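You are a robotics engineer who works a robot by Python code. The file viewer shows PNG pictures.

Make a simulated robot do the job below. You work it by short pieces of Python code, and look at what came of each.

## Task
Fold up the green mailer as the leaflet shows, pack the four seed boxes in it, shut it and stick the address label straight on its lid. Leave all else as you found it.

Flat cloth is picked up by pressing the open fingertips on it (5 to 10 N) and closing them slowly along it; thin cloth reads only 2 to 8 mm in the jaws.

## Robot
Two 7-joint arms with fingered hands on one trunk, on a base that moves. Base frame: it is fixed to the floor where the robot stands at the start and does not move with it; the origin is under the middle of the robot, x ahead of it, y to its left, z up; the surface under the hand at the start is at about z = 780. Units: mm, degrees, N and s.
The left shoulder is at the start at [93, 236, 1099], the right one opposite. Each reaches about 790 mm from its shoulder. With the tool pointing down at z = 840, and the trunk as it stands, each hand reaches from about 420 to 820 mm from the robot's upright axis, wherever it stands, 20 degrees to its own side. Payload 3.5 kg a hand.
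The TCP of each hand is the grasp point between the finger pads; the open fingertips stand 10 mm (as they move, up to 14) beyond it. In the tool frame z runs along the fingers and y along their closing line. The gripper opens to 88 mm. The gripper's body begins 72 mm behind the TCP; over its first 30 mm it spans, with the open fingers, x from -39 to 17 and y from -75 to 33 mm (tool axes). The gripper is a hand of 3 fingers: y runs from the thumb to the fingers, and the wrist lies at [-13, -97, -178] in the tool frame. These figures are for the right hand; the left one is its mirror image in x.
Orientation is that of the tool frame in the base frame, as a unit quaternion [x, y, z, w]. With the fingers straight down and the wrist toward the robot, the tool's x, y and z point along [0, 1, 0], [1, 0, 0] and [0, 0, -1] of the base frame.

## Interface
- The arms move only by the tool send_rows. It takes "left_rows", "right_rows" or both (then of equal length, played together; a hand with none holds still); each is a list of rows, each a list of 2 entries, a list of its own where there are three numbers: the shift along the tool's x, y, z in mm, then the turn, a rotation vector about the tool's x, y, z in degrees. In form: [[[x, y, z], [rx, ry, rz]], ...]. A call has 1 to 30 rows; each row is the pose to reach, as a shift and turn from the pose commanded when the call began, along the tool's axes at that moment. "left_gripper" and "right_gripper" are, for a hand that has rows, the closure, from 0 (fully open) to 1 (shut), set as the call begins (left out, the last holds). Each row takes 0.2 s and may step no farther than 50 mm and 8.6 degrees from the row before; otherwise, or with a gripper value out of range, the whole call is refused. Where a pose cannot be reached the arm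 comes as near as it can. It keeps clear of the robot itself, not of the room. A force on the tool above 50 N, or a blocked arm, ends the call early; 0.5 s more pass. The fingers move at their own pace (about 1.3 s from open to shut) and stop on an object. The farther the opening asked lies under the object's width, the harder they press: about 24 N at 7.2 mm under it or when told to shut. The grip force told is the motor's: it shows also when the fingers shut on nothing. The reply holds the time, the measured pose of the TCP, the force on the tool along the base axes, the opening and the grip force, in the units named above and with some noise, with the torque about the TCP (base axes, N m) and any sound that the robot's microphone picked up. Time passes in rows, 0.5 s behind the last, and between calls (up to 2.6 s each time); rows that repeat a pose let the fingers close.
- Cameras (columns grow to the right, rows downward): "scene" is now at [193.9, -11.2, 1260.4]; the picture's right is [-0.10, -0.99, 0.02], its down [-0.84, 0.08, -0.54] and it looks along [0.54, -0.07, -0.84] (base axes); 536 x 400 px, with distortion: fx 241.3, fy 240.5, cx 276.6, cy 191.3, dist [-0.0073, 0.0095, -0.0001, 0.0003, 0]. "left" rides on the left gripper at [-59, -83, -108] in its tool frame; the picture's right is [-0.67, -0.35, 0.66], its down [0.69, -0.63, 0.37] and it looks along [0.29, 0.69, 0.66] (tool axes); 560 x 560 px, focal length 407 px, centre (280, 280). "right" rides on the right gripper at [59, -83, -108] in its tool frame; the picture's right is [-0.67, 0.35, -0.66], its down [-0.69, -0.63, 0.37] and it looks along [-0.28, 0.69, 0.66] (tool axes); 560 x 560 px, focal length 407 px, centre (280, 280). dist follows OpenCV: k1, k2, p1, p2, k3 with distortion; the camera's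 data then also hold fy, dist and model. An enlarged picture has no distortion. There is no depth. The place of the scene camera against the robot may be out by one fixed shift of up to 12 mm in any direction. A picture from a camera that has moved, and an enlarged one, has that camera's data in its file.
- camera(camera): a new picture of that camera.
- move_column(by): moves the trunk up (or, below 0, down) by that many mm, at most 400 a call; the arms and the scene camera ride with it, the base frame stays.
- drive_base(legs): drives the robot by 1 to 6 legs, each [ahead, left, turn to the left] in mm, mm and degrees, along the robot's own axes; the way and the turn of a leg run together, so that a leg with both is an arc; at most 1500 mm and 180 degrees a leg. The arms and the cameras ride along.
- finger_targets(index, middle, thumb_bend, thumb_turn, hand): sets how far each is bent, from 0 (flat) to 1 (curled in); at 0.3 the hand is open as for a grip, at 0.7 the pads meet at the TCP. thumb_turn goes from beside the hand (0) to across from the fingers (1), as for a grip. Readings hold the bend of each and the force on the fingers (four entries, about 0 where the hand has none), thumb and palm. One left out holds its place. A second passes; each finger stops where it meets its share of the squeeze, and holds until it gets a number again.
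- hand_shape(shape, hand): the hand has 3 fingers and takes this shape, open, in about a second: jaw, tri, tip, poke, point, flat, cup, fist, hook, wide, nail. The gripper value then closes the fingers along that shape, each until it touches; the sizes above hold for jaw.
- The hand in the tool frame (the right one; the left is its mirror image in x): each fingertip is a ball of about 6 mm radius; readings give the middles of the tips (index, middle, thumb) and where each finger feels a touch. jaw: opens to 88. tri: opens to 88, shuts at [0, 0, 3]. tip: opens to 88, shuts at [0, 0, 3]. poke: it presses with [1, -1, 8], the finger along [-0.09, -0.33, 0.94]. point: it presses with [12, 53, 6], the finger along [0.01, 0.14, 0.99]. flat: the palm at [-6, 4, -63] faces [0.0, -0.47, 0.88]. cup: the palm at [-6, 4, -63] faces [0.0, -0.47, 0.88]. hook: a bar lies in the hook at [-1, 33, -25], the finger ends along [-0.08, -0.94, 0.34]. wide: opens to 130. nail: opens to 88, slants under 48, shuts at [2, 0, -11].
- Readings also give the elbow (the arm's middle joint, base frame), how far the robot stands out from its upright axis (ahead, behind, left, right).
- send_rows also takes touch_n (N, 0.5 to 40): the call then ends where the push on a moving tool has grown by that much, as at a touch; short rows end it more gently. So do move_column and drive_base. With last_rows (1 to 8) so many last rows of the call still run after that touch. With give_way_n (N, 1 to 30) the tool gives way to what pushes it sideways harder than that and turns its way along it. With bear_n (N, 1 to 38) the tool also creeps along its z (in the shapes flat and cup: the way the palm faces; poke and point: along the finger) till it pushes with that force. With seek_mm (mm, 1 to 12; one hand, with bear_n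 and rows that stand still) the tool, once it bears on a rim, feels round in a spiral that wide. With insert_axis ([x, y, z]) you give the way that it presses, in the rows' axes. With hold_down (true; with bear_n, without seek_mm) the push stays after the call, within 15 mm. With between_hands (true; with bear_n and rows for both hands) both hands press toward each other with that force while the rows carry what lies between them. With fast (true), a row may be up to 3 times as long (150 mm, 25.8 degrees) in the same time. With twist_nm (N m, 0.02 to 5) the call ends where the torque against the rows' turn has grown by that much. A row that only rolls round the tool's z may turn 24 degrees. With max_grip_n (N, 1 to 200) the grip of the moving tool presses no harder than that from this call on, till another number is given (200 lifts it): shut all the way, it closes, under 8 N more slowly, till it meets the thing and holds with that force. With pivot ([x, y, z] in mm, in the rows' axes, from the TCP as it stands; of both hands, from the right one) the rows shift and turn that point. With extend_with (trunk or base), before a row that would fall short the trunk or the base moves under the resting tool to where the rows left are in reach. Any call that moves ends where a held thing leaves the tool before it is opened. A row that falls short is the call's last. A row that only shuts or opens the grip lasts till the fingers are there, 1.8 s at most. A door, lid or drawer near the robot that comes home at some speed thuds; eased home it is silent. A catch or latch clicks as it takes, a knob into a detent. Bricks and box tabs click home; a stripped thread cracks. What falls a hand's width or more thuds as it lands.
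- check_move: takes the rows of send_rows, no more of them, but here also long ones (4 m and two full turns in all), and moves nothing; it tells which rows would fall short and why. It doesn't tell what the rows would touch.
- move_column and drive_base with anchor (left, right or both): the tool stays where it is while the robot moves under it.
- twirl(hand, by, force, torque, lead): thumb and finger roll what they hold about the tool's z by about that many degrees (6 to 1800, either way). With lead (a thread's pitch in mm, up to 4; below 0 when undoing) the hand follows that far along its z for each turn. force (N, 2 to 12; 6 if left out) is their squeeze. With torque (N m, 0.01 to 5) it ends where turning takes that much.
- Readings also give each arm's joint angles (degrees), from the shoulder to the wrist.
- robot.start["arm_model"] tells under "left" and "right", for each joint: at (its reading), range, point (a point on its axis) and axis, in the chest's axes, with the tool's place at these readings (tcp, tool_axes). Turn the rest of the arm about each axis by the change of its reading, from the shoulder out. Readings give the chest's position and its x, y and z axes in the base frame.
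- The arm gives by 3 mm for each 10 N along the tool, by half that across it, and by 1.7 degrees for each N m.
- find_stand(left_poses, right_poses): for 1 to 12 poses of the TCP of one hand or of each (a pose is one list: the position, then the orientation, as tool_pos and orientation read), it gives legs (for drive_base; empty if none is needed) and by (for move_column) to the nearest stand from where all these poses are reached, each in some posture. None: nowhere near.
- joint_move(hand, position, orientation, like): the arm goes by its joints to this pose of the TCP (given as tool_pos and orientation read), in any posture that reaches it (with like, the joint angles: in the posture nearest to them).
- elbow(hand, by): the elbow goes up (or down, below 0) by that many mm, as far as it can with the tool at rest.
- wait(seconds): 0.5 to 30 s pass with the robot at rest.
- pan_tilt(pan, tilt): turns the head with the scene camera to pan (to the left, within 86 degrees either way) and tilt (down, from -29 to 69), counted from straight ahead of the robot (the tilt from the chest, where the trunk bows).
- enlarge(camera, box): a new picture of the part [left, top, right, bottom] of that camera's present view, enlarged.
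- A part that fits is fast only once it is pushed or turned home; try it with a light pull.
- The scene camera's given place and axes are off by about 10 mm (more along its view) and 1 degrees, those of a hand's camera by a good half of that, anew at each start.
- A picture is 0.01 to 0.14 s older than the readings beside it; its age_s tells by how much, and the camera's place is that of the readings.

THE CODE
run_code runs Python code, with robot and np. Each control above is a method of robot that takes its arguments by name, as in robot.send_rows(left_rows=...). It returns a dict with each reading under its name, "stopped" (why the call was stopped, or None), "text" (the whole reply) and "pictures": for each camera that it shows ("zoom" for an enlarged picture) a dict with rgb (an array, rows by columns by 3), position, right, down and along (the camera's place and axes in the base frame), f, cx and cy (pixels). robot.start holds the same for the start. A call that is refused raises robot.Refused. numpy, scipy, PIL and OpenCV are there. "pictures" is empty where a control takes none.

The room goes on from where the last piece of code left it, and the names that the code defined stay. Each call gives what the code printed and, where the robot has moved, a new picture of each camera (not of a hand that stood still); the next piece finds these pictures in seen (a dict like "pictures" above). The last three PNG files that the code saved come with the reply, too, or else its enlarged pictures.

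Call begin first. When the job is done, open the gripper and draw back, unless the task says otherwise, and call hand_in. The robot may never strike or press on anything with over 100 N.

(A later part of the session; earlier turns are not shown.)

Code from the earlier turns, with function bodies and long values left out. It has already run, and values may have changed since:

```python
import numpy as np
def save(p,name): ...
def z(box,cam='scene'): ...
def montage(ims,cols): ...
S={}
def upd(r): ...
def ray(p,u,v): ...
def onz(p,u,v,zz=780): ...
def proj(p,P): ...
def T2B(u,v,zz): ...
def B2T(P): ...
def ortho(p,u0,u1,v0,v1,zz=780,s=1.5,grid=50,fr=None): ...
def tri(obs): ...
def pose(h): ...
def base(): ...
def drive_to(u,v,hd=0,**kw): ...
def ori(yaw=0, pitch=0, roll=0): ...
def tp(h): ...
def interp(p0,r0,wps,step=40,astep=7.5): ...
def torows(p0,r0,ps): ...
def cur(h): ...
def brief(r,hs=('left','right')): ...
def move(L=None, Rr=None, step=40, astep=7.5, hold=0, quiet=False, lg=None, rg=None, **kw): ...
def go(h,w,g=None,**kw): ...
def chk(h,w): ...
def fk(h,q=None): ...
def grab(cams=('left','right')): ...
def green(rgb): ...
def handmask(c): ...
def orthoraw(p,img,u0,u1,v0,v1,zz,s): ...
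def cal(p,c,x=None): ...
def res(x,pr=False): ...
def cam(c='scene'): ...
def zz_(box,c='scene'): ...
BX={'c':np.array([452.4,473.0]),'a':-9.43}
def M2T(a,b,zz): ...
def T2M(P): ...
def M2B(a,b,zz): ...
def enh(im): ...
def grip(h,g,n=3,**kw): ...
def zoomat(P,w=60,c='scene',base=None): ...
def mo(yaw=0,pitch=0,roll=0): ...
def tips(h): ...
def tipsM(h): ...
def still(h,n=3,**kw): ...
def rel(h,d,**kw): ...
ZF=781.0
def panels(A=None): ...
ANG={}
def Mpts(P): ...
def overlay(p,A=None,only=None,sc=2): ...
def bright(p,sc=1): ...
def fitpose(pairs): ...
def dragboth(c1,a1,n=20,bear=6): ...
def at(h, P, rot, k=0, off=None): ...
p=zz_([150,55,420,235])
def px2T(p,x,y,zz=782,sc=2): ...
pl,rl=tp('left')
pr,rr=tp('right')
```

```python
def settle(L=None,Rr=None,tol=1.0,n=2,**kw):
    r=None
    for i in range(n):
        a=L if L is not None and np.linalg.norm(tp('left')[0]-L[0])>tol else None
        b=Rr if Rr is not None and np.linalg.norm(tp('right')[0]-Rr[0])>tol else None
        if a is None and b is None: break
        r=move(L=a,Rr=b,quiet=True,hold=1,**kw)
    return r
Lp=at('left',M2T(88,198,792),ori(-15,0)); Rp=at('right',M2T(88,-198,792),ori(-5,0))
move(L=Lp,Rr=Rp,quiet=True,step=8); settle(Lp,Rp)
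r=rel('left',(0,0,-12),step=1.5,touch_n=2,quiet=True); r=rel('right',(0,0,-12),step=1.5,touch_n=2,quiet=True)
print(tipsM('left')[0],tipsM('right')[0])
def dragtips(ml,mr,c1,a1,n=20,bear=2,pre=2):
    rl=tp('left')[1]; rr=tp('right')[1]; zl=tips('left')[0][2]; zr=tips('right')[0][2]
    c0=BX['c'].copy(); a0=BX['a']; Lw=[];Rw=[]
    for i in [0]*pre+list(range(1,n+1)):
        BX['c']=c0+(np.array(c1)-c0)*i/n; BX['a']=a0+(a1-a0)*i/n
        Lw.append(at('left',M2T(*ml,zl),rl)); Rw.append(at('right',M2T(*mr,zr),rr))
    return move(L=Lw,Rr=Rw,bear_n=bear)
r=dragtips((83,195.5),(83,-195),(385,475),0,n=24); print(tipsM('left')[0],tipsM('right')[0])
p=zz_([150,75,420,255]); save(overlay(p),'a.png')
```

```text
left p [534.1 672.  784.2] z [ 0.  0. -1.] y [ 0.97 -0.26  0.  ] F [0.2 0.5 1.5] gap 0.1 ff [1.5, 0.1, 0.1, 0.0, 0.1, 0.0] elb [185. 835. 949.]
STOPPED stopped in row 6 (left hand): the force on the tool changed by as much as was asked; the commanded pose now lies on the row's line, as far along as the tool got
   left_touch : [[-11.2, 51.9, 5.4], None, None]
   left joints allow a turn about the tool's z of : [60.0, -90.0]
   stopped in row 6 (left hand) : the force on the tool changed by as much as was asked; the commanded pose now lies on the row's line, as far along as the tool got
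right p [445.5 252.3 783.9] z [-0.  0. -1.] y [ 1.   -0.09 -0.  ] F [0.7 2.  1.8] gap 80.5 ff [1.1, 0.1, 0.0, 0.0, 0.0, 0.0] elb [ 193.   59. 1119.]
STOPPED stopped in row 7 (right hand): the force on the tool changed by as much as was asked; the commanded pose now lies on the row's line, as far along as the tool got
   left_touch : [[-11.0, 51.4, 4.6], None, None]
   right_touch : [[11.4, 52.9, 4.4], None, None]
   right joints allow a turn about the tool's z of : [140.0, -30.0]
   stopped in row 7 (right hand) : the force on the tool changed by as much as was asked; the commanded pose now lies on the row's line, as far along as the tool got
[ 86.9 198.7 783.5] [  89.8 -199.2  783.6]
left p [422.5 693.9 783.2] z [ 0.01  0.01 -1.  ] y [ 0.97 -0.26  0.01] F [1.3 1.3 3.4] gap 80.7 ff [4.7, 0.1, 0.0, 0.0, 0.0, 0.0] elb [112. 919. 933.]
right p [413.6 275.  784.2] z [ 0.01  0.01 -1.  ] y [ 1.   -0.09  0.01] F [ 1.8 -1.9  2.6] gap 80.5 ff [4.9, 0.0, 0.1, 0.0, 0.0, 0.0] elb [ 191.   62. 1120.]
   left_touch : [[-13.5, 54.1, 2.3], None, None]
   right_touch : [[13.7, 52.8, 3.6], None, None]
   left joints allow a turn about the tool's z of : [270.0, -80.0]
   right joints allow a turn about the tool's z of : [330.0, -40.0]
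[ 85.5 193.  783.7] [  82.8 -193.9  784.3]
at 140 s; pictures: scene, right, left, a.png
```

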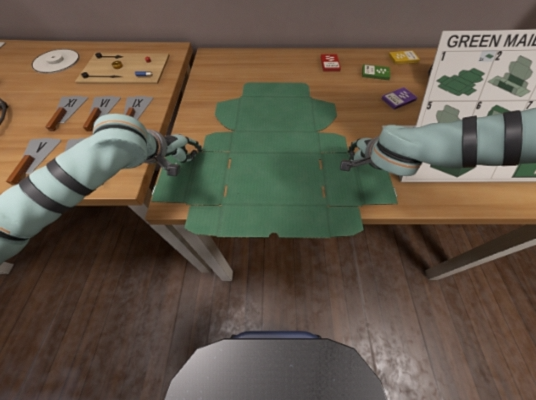

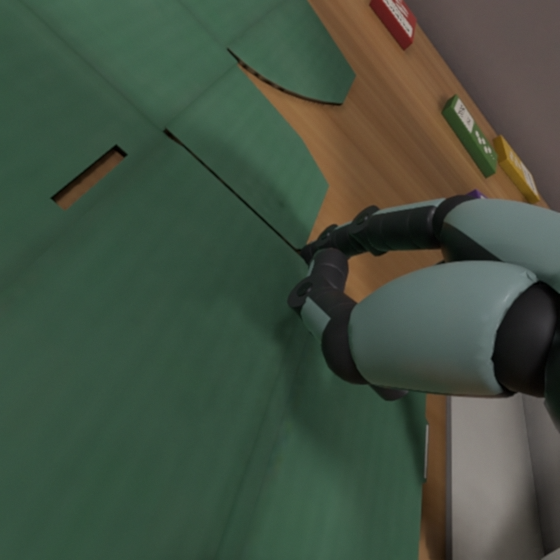

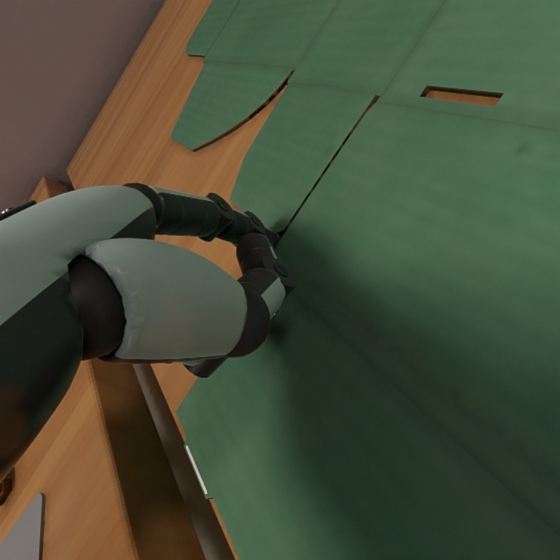

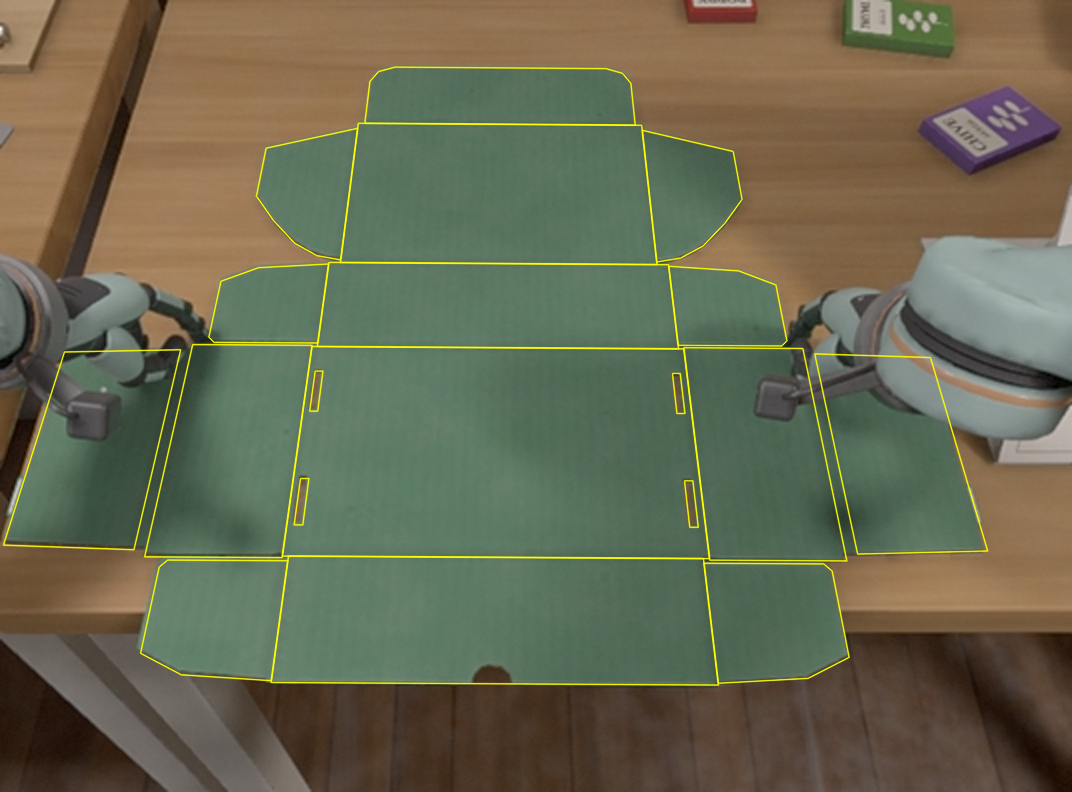

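```python
pl,rl=tp('left'); pr,rr=tp('right')
r=move(L=(pl+[2,2,90],rl),Rr=(pr+[2,-2,90],rr),quiet=True)
drive_to(-280,475)
upd(robot.hand_shape(shape='nail',hand='left'))
r=move(L=((235,530,860),ori(-10,25)),Rr=at('right',M2T(-55,-100,810),ori(25,0)),lg=0.5,hold=3)
Rp=at('right',M2T(-55,-100,795),ori(25,0)); go('right',Rp,quiet=True); settle(Rr=Rp)
r=rel('right',(0,0,-12),step=1.5,touch_n=2.5,quiet=True); still('right',5,bear_n=6,hold_down=True); print(tipsM('right')[0],tipsM('left'))
upd(robot.pan_tilt(pan=0,tilt=30));
```

```text
drive None (array([-283.32445506,  477.30576486]), np.float64(0.3000000000000007))
left p [234.9 526.3 857.9] z [ 0.41 -0.07 -0.91] y [ 0.89 -0.16  0.42] F [-0.6 -0.3  0.7] gap 44.2 ff [0.1, 0.1, 0.0, 0.0, 0.0, 0.1] elb [  6. 830. 880.]
right p [285.8 343.6 809.4] z [ 0.  0. -1.] y [0.91 0.42 0.  ] F [-0.3 -0.6  0.4] gap 80.5 ff [0.0, 0.0, 0.0, 0.0, 0.0, 0.1] elb [  71.   78. 1129.]
   left_mean force : [0.03, 0.04, 0.12]
   right_mean force : [-0.04, 0.08, 0.17]
   left joints allow a turn about the tool's z of : [320.0, -70.0]
   right joints allow a turn about the tool's z of : [350.0, -20.0]
right p [289.5 343.6 788.3] z [ 0.  0. -1.] y [0.9  0.43 0.  ] F [ 0.1 -0.7  0.2] gap 80.5 ff [0.7, 0.0, 0.1, 0.0, 0.0, 0.1] elb [  71.   80. 1114.]
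STOPPED stopped in row 6 (right hand): the force on the tool changed by as much as was asked; the commanded pose now lies on the row's line, as far along as the tool got
   right_touch : [[12.5, 51.9, 5.2], None, None]
   right joints allow a turn about the tool's z of : [220.0, -20.0]
   stopped in row 6 (right hand) : the force on the tool changed by as much as was asked; the commanded pose now lies on the row's line, as far along as the tool got
right p [289.3 343.  786.7] z [ 0.01  0.01 -1.  ] y [0.9  0.43 0.01] F [-1.1 -0.7  3.2] gap 0.0 ff [4.2, 0.0, 0.0, 0.0, 0.0, 0.0] elb [  72.   77. 1107.]
   left_mean force : [0.03, -0.28, -0.13]
   right_mean force : [-0.88, 0.22, 3.85]
   right_still pressing with : 6
   right_touch : [[12.0, 55.2, 4.3], None, None]
   right joints allow a turn about the tool's z of : [190.0, -20.0]
[-51.6 -98.6 787.4] [[-129.7   48.2  878.6]
 [-168.4   61.7  893.1]
 [-180.6   55.8  855.9]]
at 152 s; pictures: scene, right, left
```

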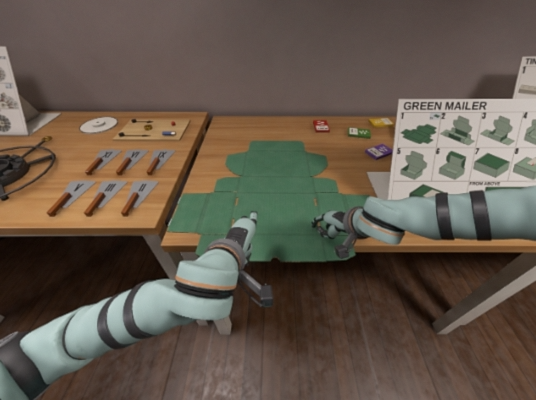

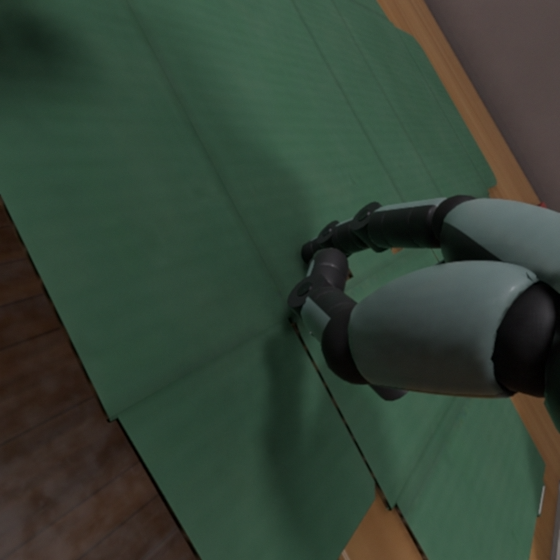

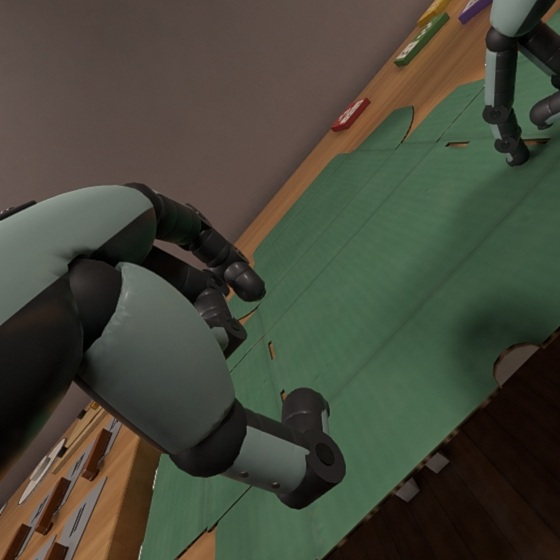

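```python
def press(h,ab,rot,N=6,k=0,up=True):
    if up: rel(h,(0,0,18),quiet=True)
    P=at(h,M2T(*ab,800),rot,k); go(h,P,quiet=True); settle(**{'L' if h=='left' else 'Rr':P})
    p,rr=tp(h); r=upd(robot.send_rows(**{h+'_rows':torows(p,rr,interp(p,rr,[(p+[0,0,-18],rr)],2))},touch_n=2.5))
    r=upd(robot.send_rows(**{h+'_rows':[[[0,0,0],[0,0,0]]]*5},bear_n=N,hold_down=True)); print('press',h,tipsM(h)[k],S[h+'_mean force'])
press('right',(35,-50),ori(55,0))
def arcF(th,rho=67,b=50,off=7):
    t=np.radians(th); return M2T(-77.5-rho*np.cos(t)-off*np.sin(t),b,ZF+rho*np.sin(t)-off*np.cos(t))
rot=ori(-10,27)
P=at('left',M2T(-172,50,771),rot,2)
r=go('left',[at('left',M2T(-172,50,810),rot,2),P],step=15); settle(L=P); print(tipsM('left'))
r=go('left',at('left',M2T(-145,50,771),rot,2),step=6,hold=3); print(tipsM('left'))
for ths in ([0,5,10,15],[20,25,30],[35,40,45]):
    r=go('left',[at('left',arcF(t),ori(-10,27-t*0.2),2) for t in ths],hold=4); print(tipsM('left')[2])
```

```text
press right [ 35.2 -49.7 785.2] [-0.88, -0.18, 3.69]
left p [242.2 521.3 775.4] z [ 0.45 -0.08 -0.89] y [ 0.88 -0.16  0.45] F [-0.2 -0.2  0.5] gap 44.2 ff [0.0, 0.1, 0.0, 0.1, 0.1, 0.1] elb [-12. 833. 865.]
   right_still pressing with : 6
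   right_touch : [[13.4, 54.8, 3.4], None, None]
   left joints allow a turn about the tool's z of : [190.0, -70.0]
[[-121.5   41.7  796. ]
 [-160.7   55.2  808.9]
 [-171.4   49.1  771.2]]
left p [268.7 521.2 774.9] z [ 0.45 -0.08 -0.89] y [ 0.88 -0.15  0.46] F [ 0.3 -0.2 -0.2] gap 44.2 ff [0.0, 0.0, 0.0, 0.1, 0.0, 0.0] elb [ -2. 828. 871.]
   left_mean force : [-0.1, -0.1, -0.14]
   right_mean force : [-1.54, 0.15, 5.78]
   right_still pressing with : 6
   right_touch : [[13.3, 55.2, 4.3], None, None]
   left joints allow a turn about the tool's z of : [200.0, -70.0]
[[ -96.4   43.   796.2]
 [-135.6   56.6  809.1]
 [-146.3   50.4  771.4]]
left p [271.4 520.1 790.4] z [ 0.39 -0.08 -0.92] y [ 0.9  -0.16  0.4 ] F [-0.3  0.2 -2. ] gap 44.3 ff [0.0, 0.0, 0.0, 0.0, 1.8, 0.1] elb [ 10. 831. 880.]
   left_mean force : [0.16, 0.61, -1.98]
   left_touch : [None, None, [0.1, -25.9, -16.7]]
   right_mean force : [-1.26, -0.01, 7.17]
   right_still pressing with : 6
   right_touch : [[13.9, 55.4, 3.9], None, None]
   left joints allow a turn about the tool's z of : [70.0, -70.0]
[-144.    50.3  790.5]
left p [276.5 519.7 808.9] z [ 0.35 -0.06 -0.93] y [ 0.92 -0.16  0.36] F [-1.4  0.5 -2.1] gap 43.7 ff [0.1, 0.1, 0.1, 0.1, 1.9, 0.0] elb [ 24. 824. 890.]
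   left_mean force : [-1.22, 0.67, -1.99]
   left_touch : [None, None, [-0.1, -25.7, -15.1]]
   right_mean force : [0.54, -0.53, 6.89]
   right_still pressing with : 6
   right_touch : [[12.5, 55.4, 2.3], None, None]
   left joints allow a turn about the tool's z of : [70.0, -80.0]
[-139.2   50.4  808.9]
left p [285.3 519.4 820.7] z [ 0.31 -0.06 -0.95] y [ 0.93 -0.17  0.32] F [-5.7  3.2 -1.2] gap 44.3 ff [0.0, 0.0, 0.1, 0.1, 6.5, 0.0] elb [ 31. 820. 902.]
   left_mean force : [-4.44, 4.15, -1.47]
   left_touch : [None, None, [3.6, -37.3, -25.2]]
   right_mean force : [3.47, -1.67, 7.71]
   right_still pressing with : 6
   right_touch : [[12.8, 56.1, 3.5], None, None]
   left joints allow a turn about the tool's z of : [300.0, -80.0]
[-129.1   50.   821.6]
at 169 s; pictures: scene, right, left
```

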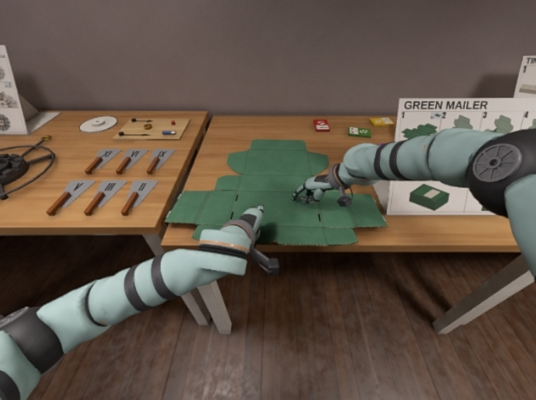

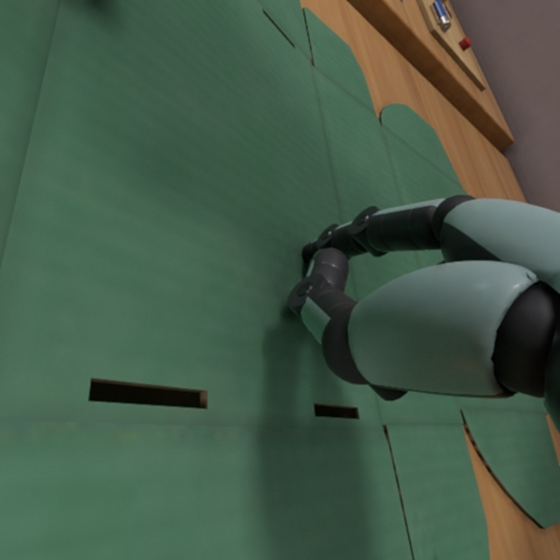

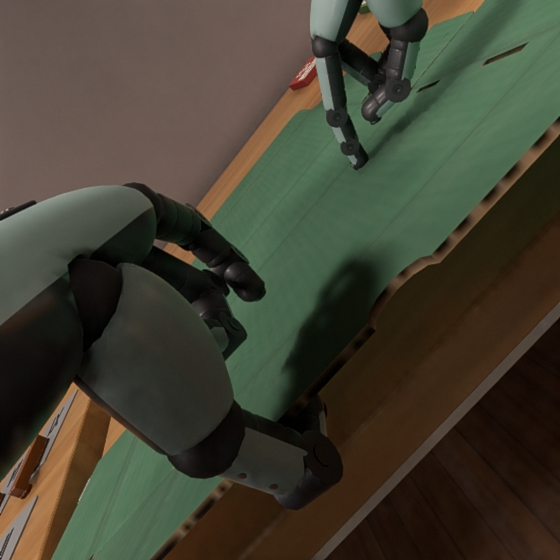

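```python
p=zz_([150,130,400,280]); save(overlay(p,{'F':40}),'a.png')
r=go('left',[at('left',arcF(t,72),ori(-10,27-t*0.2),2) for t in (38,30,20,10,0,-5)],hold=4); print(tipsM('left')[2])
p=zz_([150,130,400,280]); save(overlay(p,{'F':0}),'b.png')
```

```text
left p [266.8 520.5 771.1] z [ 0.46 -0.07 -0.89] y [ 0.87 -0.15  0.46] F [ 0.1 -0.8  0.6] gap 44.2 ff [0.0, 0.1, 0.0, 0.1, 0.0, 0.1] elb [ -0. 830. 870.]
   left_mean force : [0.11, -0.03, 0.21]
   right_mean force : [-1.29, 0.03, 3.14]
   right_still pressing with : 6
   right_touch : [[10.4, 54.7, 3.5], None, None]
   left joints allow a turn about the tool's z of : [190.0, -70.0]
[-148.6   50.5  767.5]
at 171 s; pictures: scene, right, left, a.png, b.png
```

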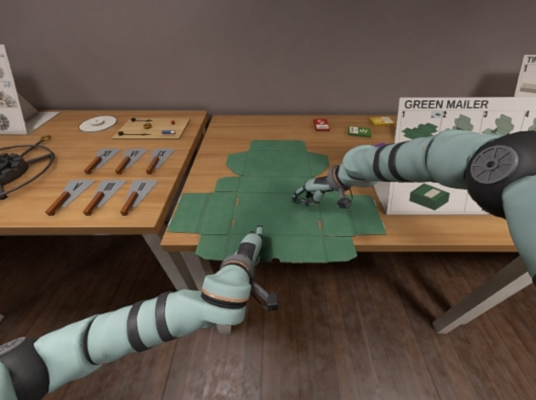

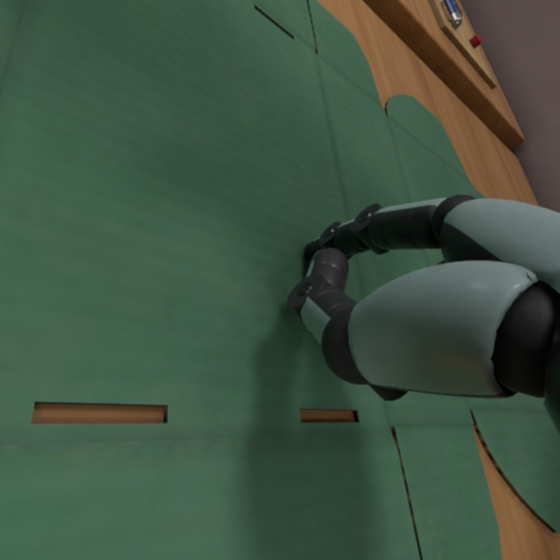

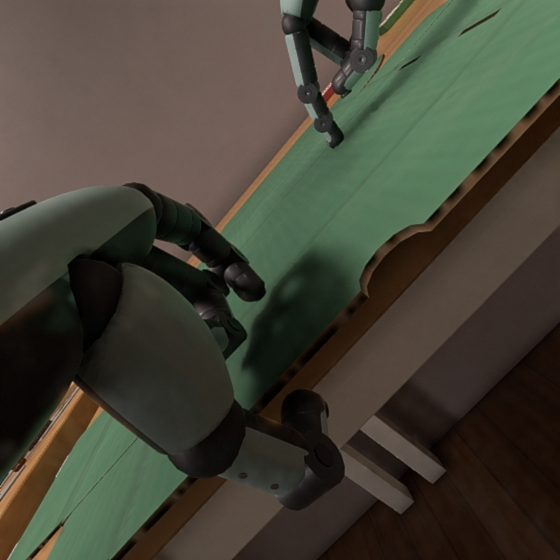

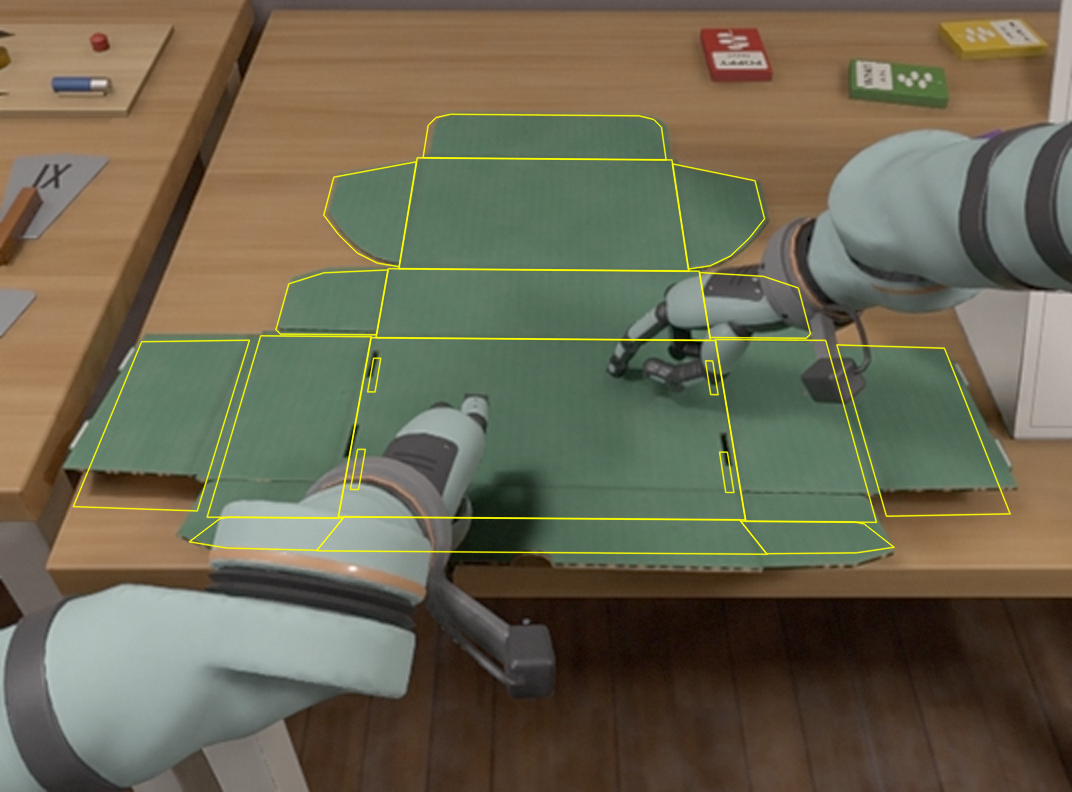

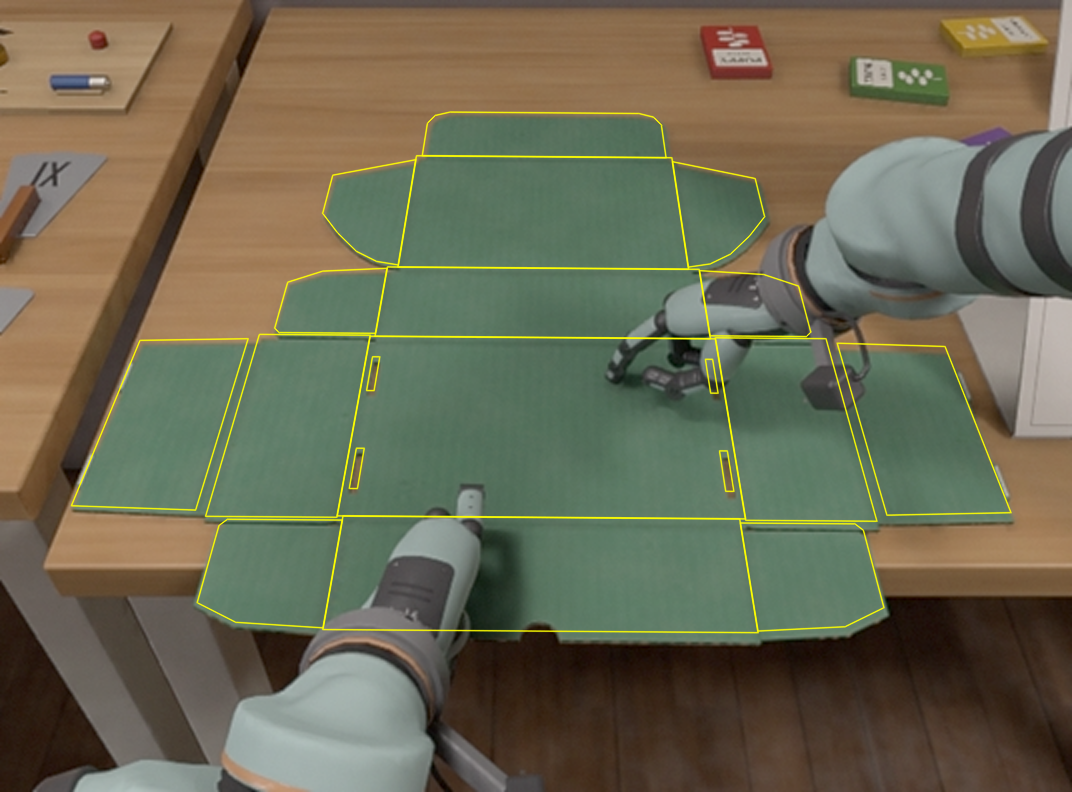

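```python
BX['c']=np.array([381.,473.]); 
rel('right',(0,0,40),quiet=True); upd(robot.hand_shape(shape='jaw',hand='right')); grip('right',1.0,8,max_grip_n=24)
press('right',(-15,-55),ori(60,0),N=16,up=False)
for ths in ([0,5,10],[15,20],[25,30],[35,40,45]):
    r=go('left',[at('left',arcF(t,69),ori(-10,27-t*0.1),2) for t in ths],hold=4,quiet=True); print(ths[-1],tipsM('left')[2],B2T(S['left_mean force']).round(2),S['left_finger forces'][4],r.get('left_touch'),S['right_mean force'])
p=zz_([150,130,400,280]); save(overlay(p,{'F':45}),'a.png')
```

```text
press right [-15.9 -52.6 789.6] [0.76, 0.0, 11.43]
10 [-146.1   51.   785.8] [-0.02  0.03 -2.74] 2.7 [None, None, [0.0, -26.0, -14.2]] [-0.46, 0.15, 15.75]
20 [-144.2   50.6  798.2] [-0.01  0.17 -4.25] 4.2 [None, None, [0.4, -24.8, -15.0]] [-0.87, 0.07, 15.81]
30 [-139.3   48.6  812.4] [-0.47  0.77 -4.81] 3.6 [None, None, [0.2, -24.1, -13.8]] [-0.59, -0.13, 15.75]
45 [-132.3   50.5  820.9] [-1.59 -0.33 -4.61] 4.2 [None, None, [-1.0, -25.6, -13.0]] [0.22, 0.45, 15.29]
at 189 s; pictures: scene, right, left, a.png
```

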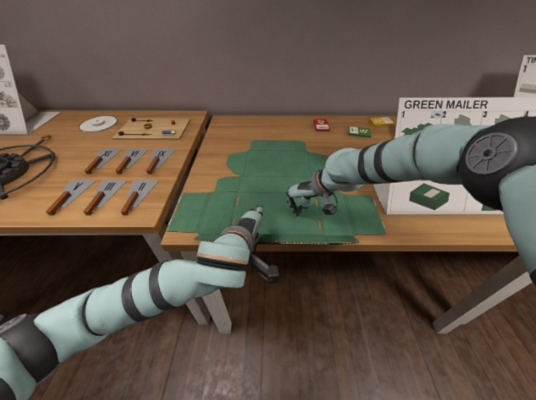

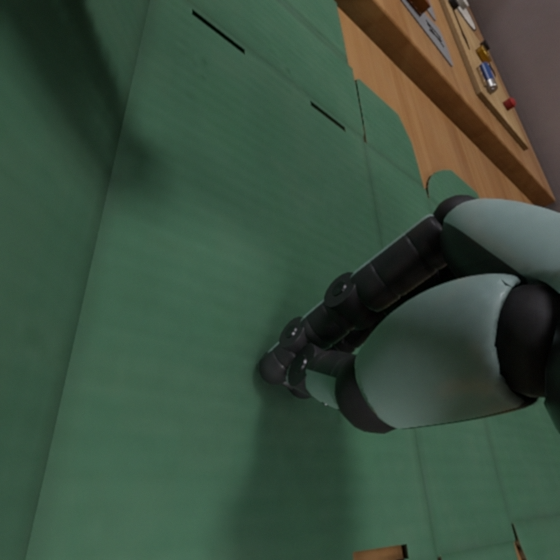

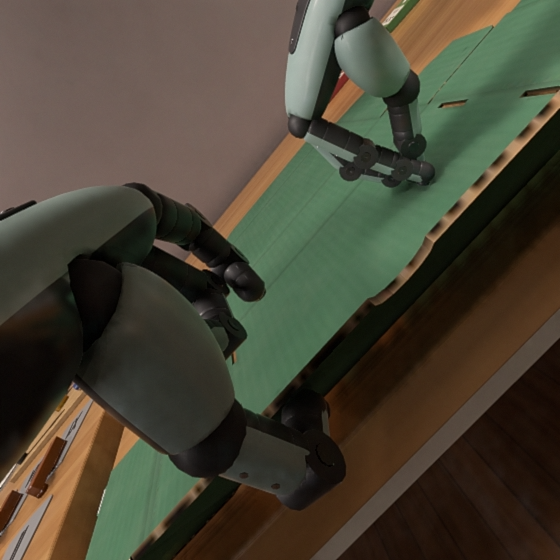

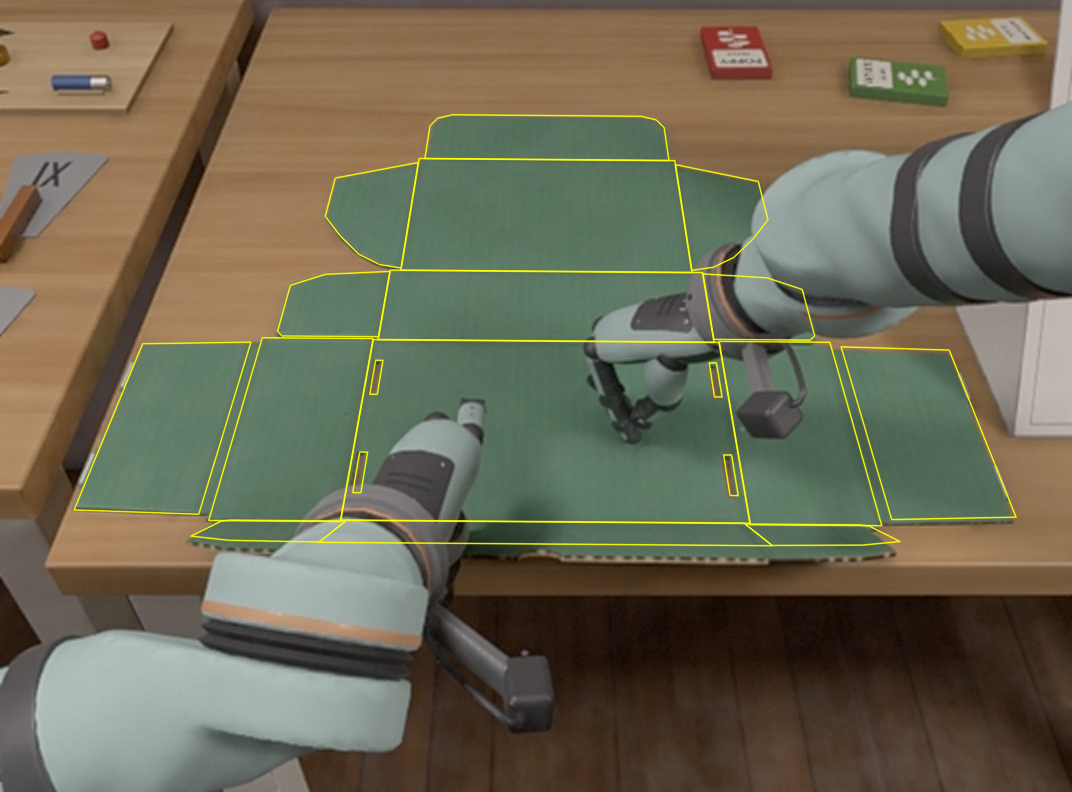

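```python
def pitF(t): return 27-t*0.1 if t<=45 else 22.5-(t-45)*0.15
for ths in ([50,55,60],[65,70,75],[80,85,90],[95,100]):
    r=go('left',[at('left',arcF(t,67),ori(-10,pitF(t)),2) for t in ths],hold=3,quiet=True); print(ths[-1],tipsM('left')[2],B2T(S['left_mean force']).round(2),S['left_finger forces'][4],r.get('left_touch'),S['right_mean force'])
p=zz_([150,130,400,280]); save(overlay(p,{'F':100}),'a.png')
for t in (90,80,70,60,50):
    r=go('left',[at('left',arcF(t,67),ori(-10,pitF(t)),2)],hold=3,quiet=True); print(t,tipsM('left')[2],B2T(S['left_mean force']).round(2),S['left_finger forces'][4],r.get('left_touch'))
    if S['left_finger forces'][4]<0.25: break
p=zz_([150,130,400,280]); save(overlay(p,{'F':75}),'b.png')
```

```text
60 [-117.1   49.8  837.2] [-1.81  0.9  -4.2 ] 3.9 [None, None, [1.5, -23.5, -12.3]] [0.5, 0.06, 14.98]
75 [-100.8   49.1  845.1] [-2.72  0.66 -2.28] 3.5 [None, None, [-0.5, -24.6, -12.1]] [0.61, 0.0, 14.74]
90 [-86.6  49.7 845.7] [-3.65 -0.42 -0.06] 3.8 [None, None, [1.3, -24.9, -6.6]] [0.98, 0.14, 16.98]
100 [-70.3  49.9 850.8] [-3.35 -0.06 -0.91] 3.2 [None, None, [3.0, -24.7, -3.8]] [0.3, -0.23, 16.8]
90 [-84.5  53.1 849.1] [-1.88  0.    0.99] 1.6 [None, None, [1.4, -24.3, -7.1]]
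80 [-97.3  48.8 844.8] [-1.08  0.77  0.33] 1.5 [None, None, [-0.5, -23.9, -11.4]]
70 [-106.8   50.8  839.6] [-0.61 -0.2   0.29] 0.9 [None, None, [1.2, -23.2, -12.0]]
60 [-115.5   49.2  837.1] [-0.01  0.23  0.23] 0.0 None
at 199 s; pictures: scene, left, a.png, b.png
```

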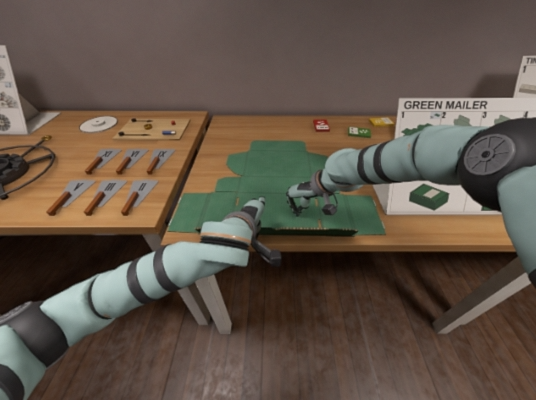

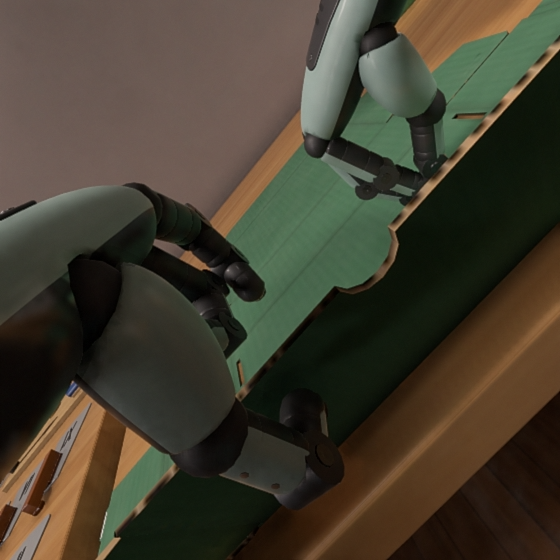

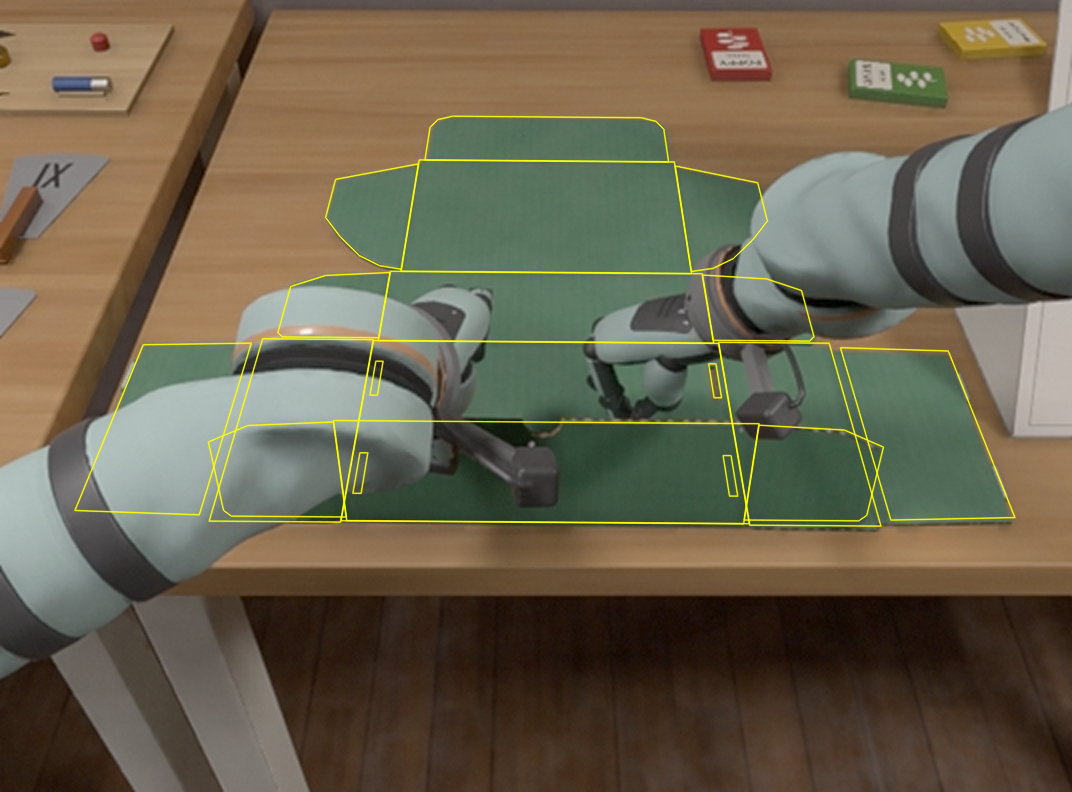

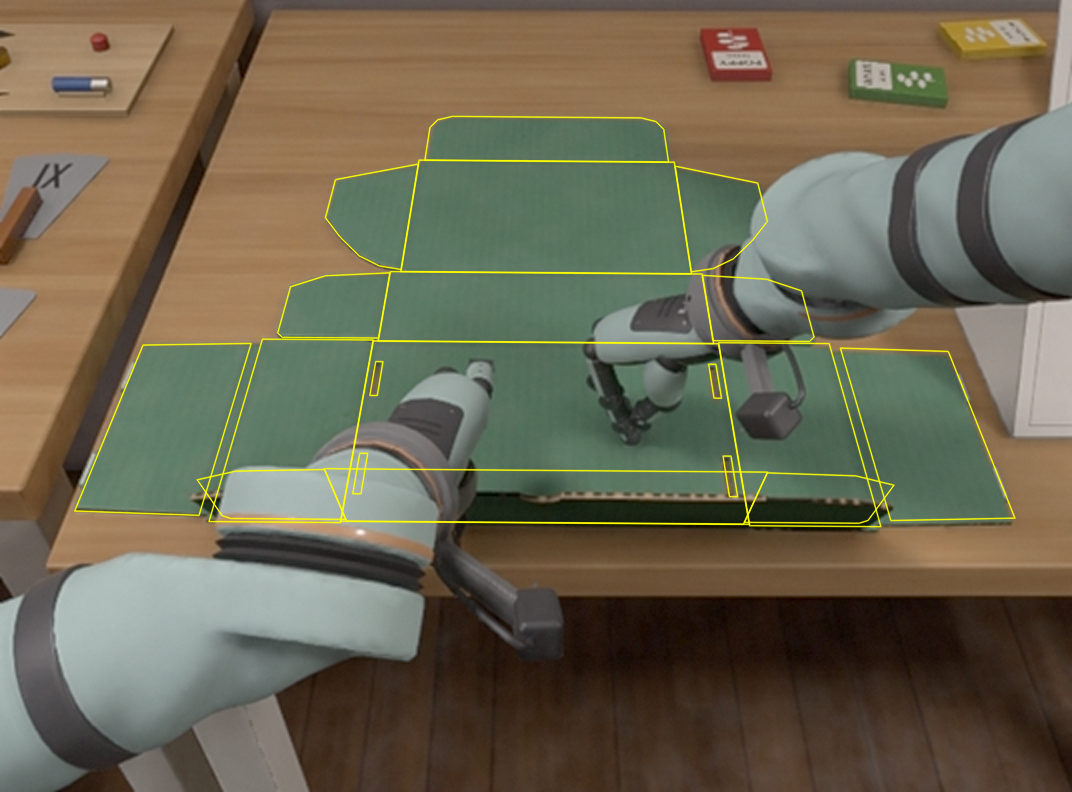

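```python
press('right',(28,-60),ori(60,0),N=16)
def pitF(t): return max(0,27-t*0.1 if t<=45 else 22.5-(t-45)*0.25)
def run_arc(h,wps,label,k=2,hold=3):
    r=go(h,wps,hold=hold,quiet=True); print(label,tipsM(h)[k],B2T(S[h+'_mean force']).round(2),S[h+'_finger forces'],r.get(h+'_touch')); 
    for kk in r:
        if 'reach' in kk or 'sound' in kk or 'heard' in kk: print('   ',kk,r[kk])
    return r
for ths in ([70,80,90,100,110],[116,122],[127,132]):
    r=run_arc('left',[at('left',arcF(t,65),ori(-10,pitF(t)),2) for t in ths],ths[-1])
p=zz_([150,130,400,280]); save(overlay(p,{'F':132}),'a.png')
r=run_arc('left',[at('left',arcF(t,65),ori(-10,pitF(t)),2) for t in (120,110,100,90,80,70)],70)
p=zz_([150,130,400,280]); save(overlay(p,{'F':90}),'b.png')
```

```text
press right [ 27.2 -58.8 789.1] [1.04, -0.23, 11.91]
110 [-62.2  52.4 845.7] [-3.76 -0.78  0.16] [0.1, 0.1, 0.0, 0.0, 2.7, 0.0] [None, None, [0.9, -25.5, -2.8]]
122 [-48.1  50.5 841.2] [-3.46  1.23  1.28] [0.0, 0.0, 0.0, 0.1, 3.7, 0.0] [None, None, [4.0, -25.0, -4.5]]
132 [-39.8  48.3 834.4] [-3.28  1.79  2.89] [0.0, 0.0, 0.0, 0.1, 4.3, 0.0] [None, None, [3.5, -24.9, -3.7]]
70 [-105.7   50.1  837.8] [-0.1   0.15  0.41] [0.1, 0.3, 0.0, 0.1, 0.0, 0.0] None
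at 212 s; pictures: scene, right, left, a.png, b.png
```

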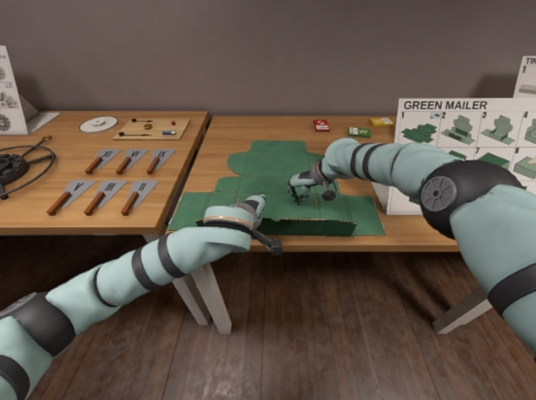

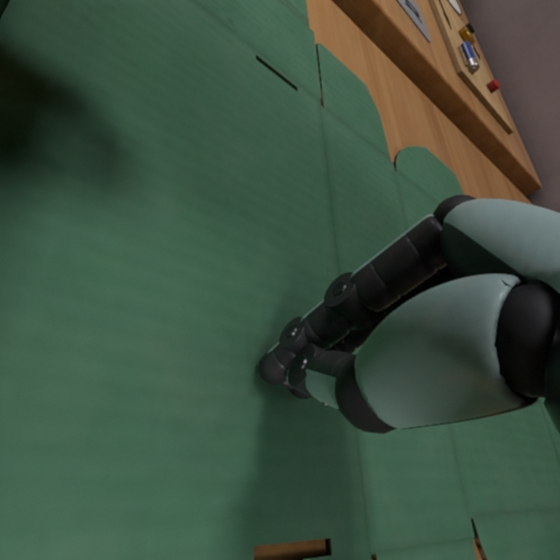

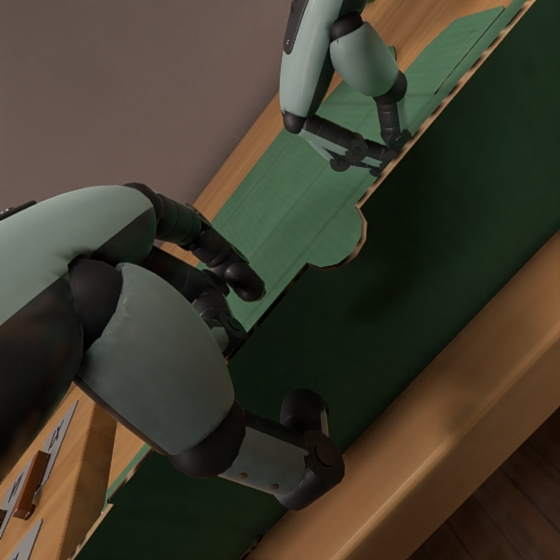

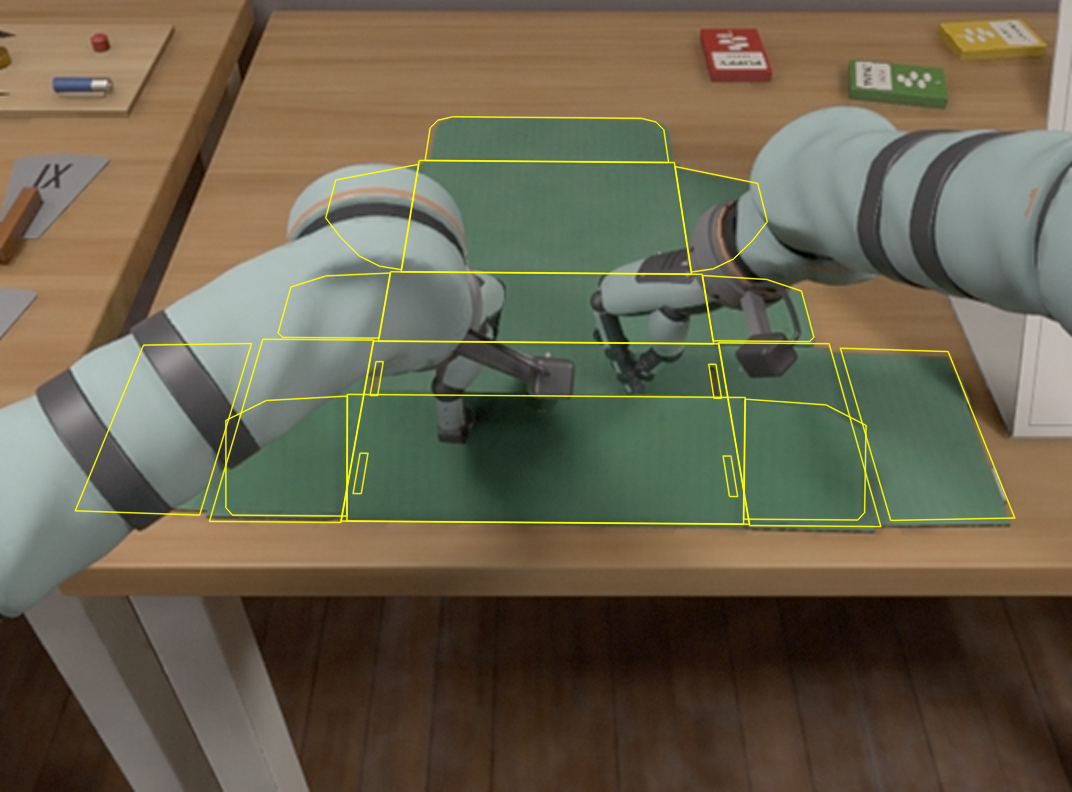

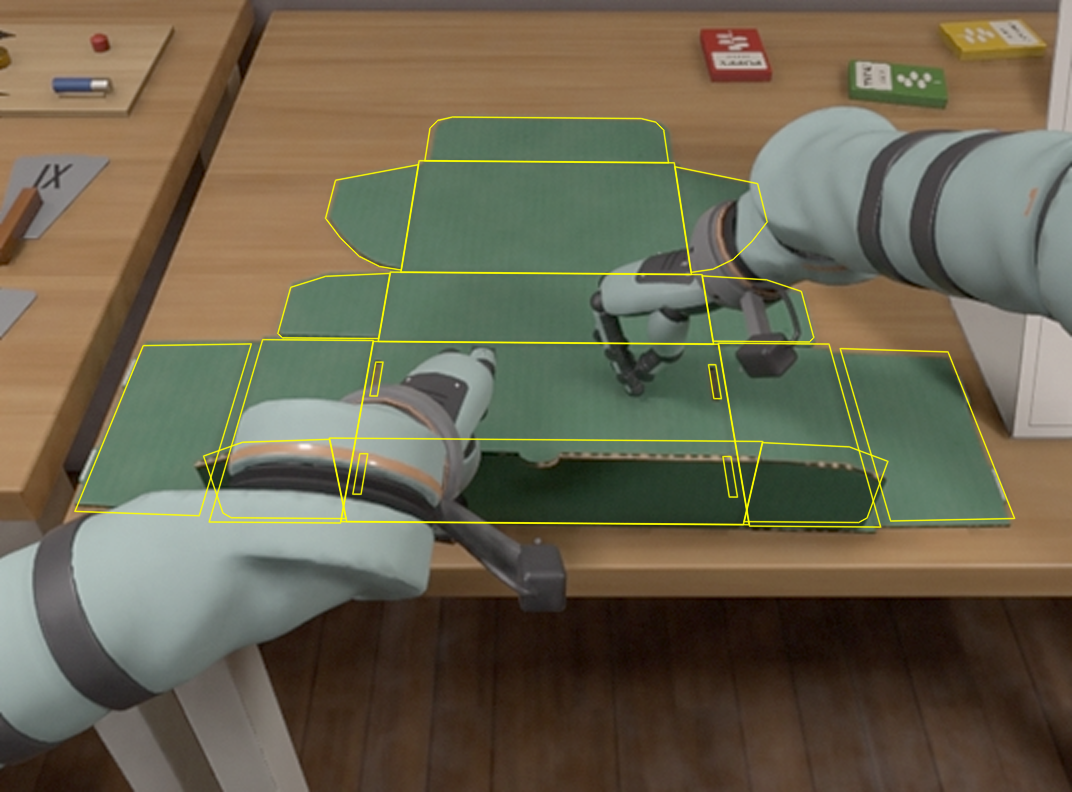

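```python
r=go('left',[at('left',arcF(78,65),ori(-10,10),2),at('left',arcF(78,65)+[0,0,60],ori(-10,10),2),((250,640,930),ori(-10,10))],hold=3,quiet=True)
def edgeang(p,x,y,name,i,j,A=None,rng=(0,180),sc=2):
    # angle of panel 'name' such that its edge i-j passes through the pixel
    q=np.array([(x+.5)/sc-.5,(y+.5)/sc-.5]); out=[]
    ts=np.arange(rng[0],rng[1],0.5)
    for t in ts:
        AA=dict(ANG if A is None else A); AA[name]=t
        e=proj(p,Mpts(panels(AA)[name][[i,j]])); d=e[1]-e[0]; d/=np.linalg.norm(d); out.append(abs(d[0]*(q-e[0])[1]-d[1]*(q-e[0])[0]))
    return ts[int(np.argmin(out))]
p=zz_([150,130,400,280]); save(overlay(p,{'F':90}),'b.png')
```

```text
at 214 s; pictures: scene, left, b.png
```

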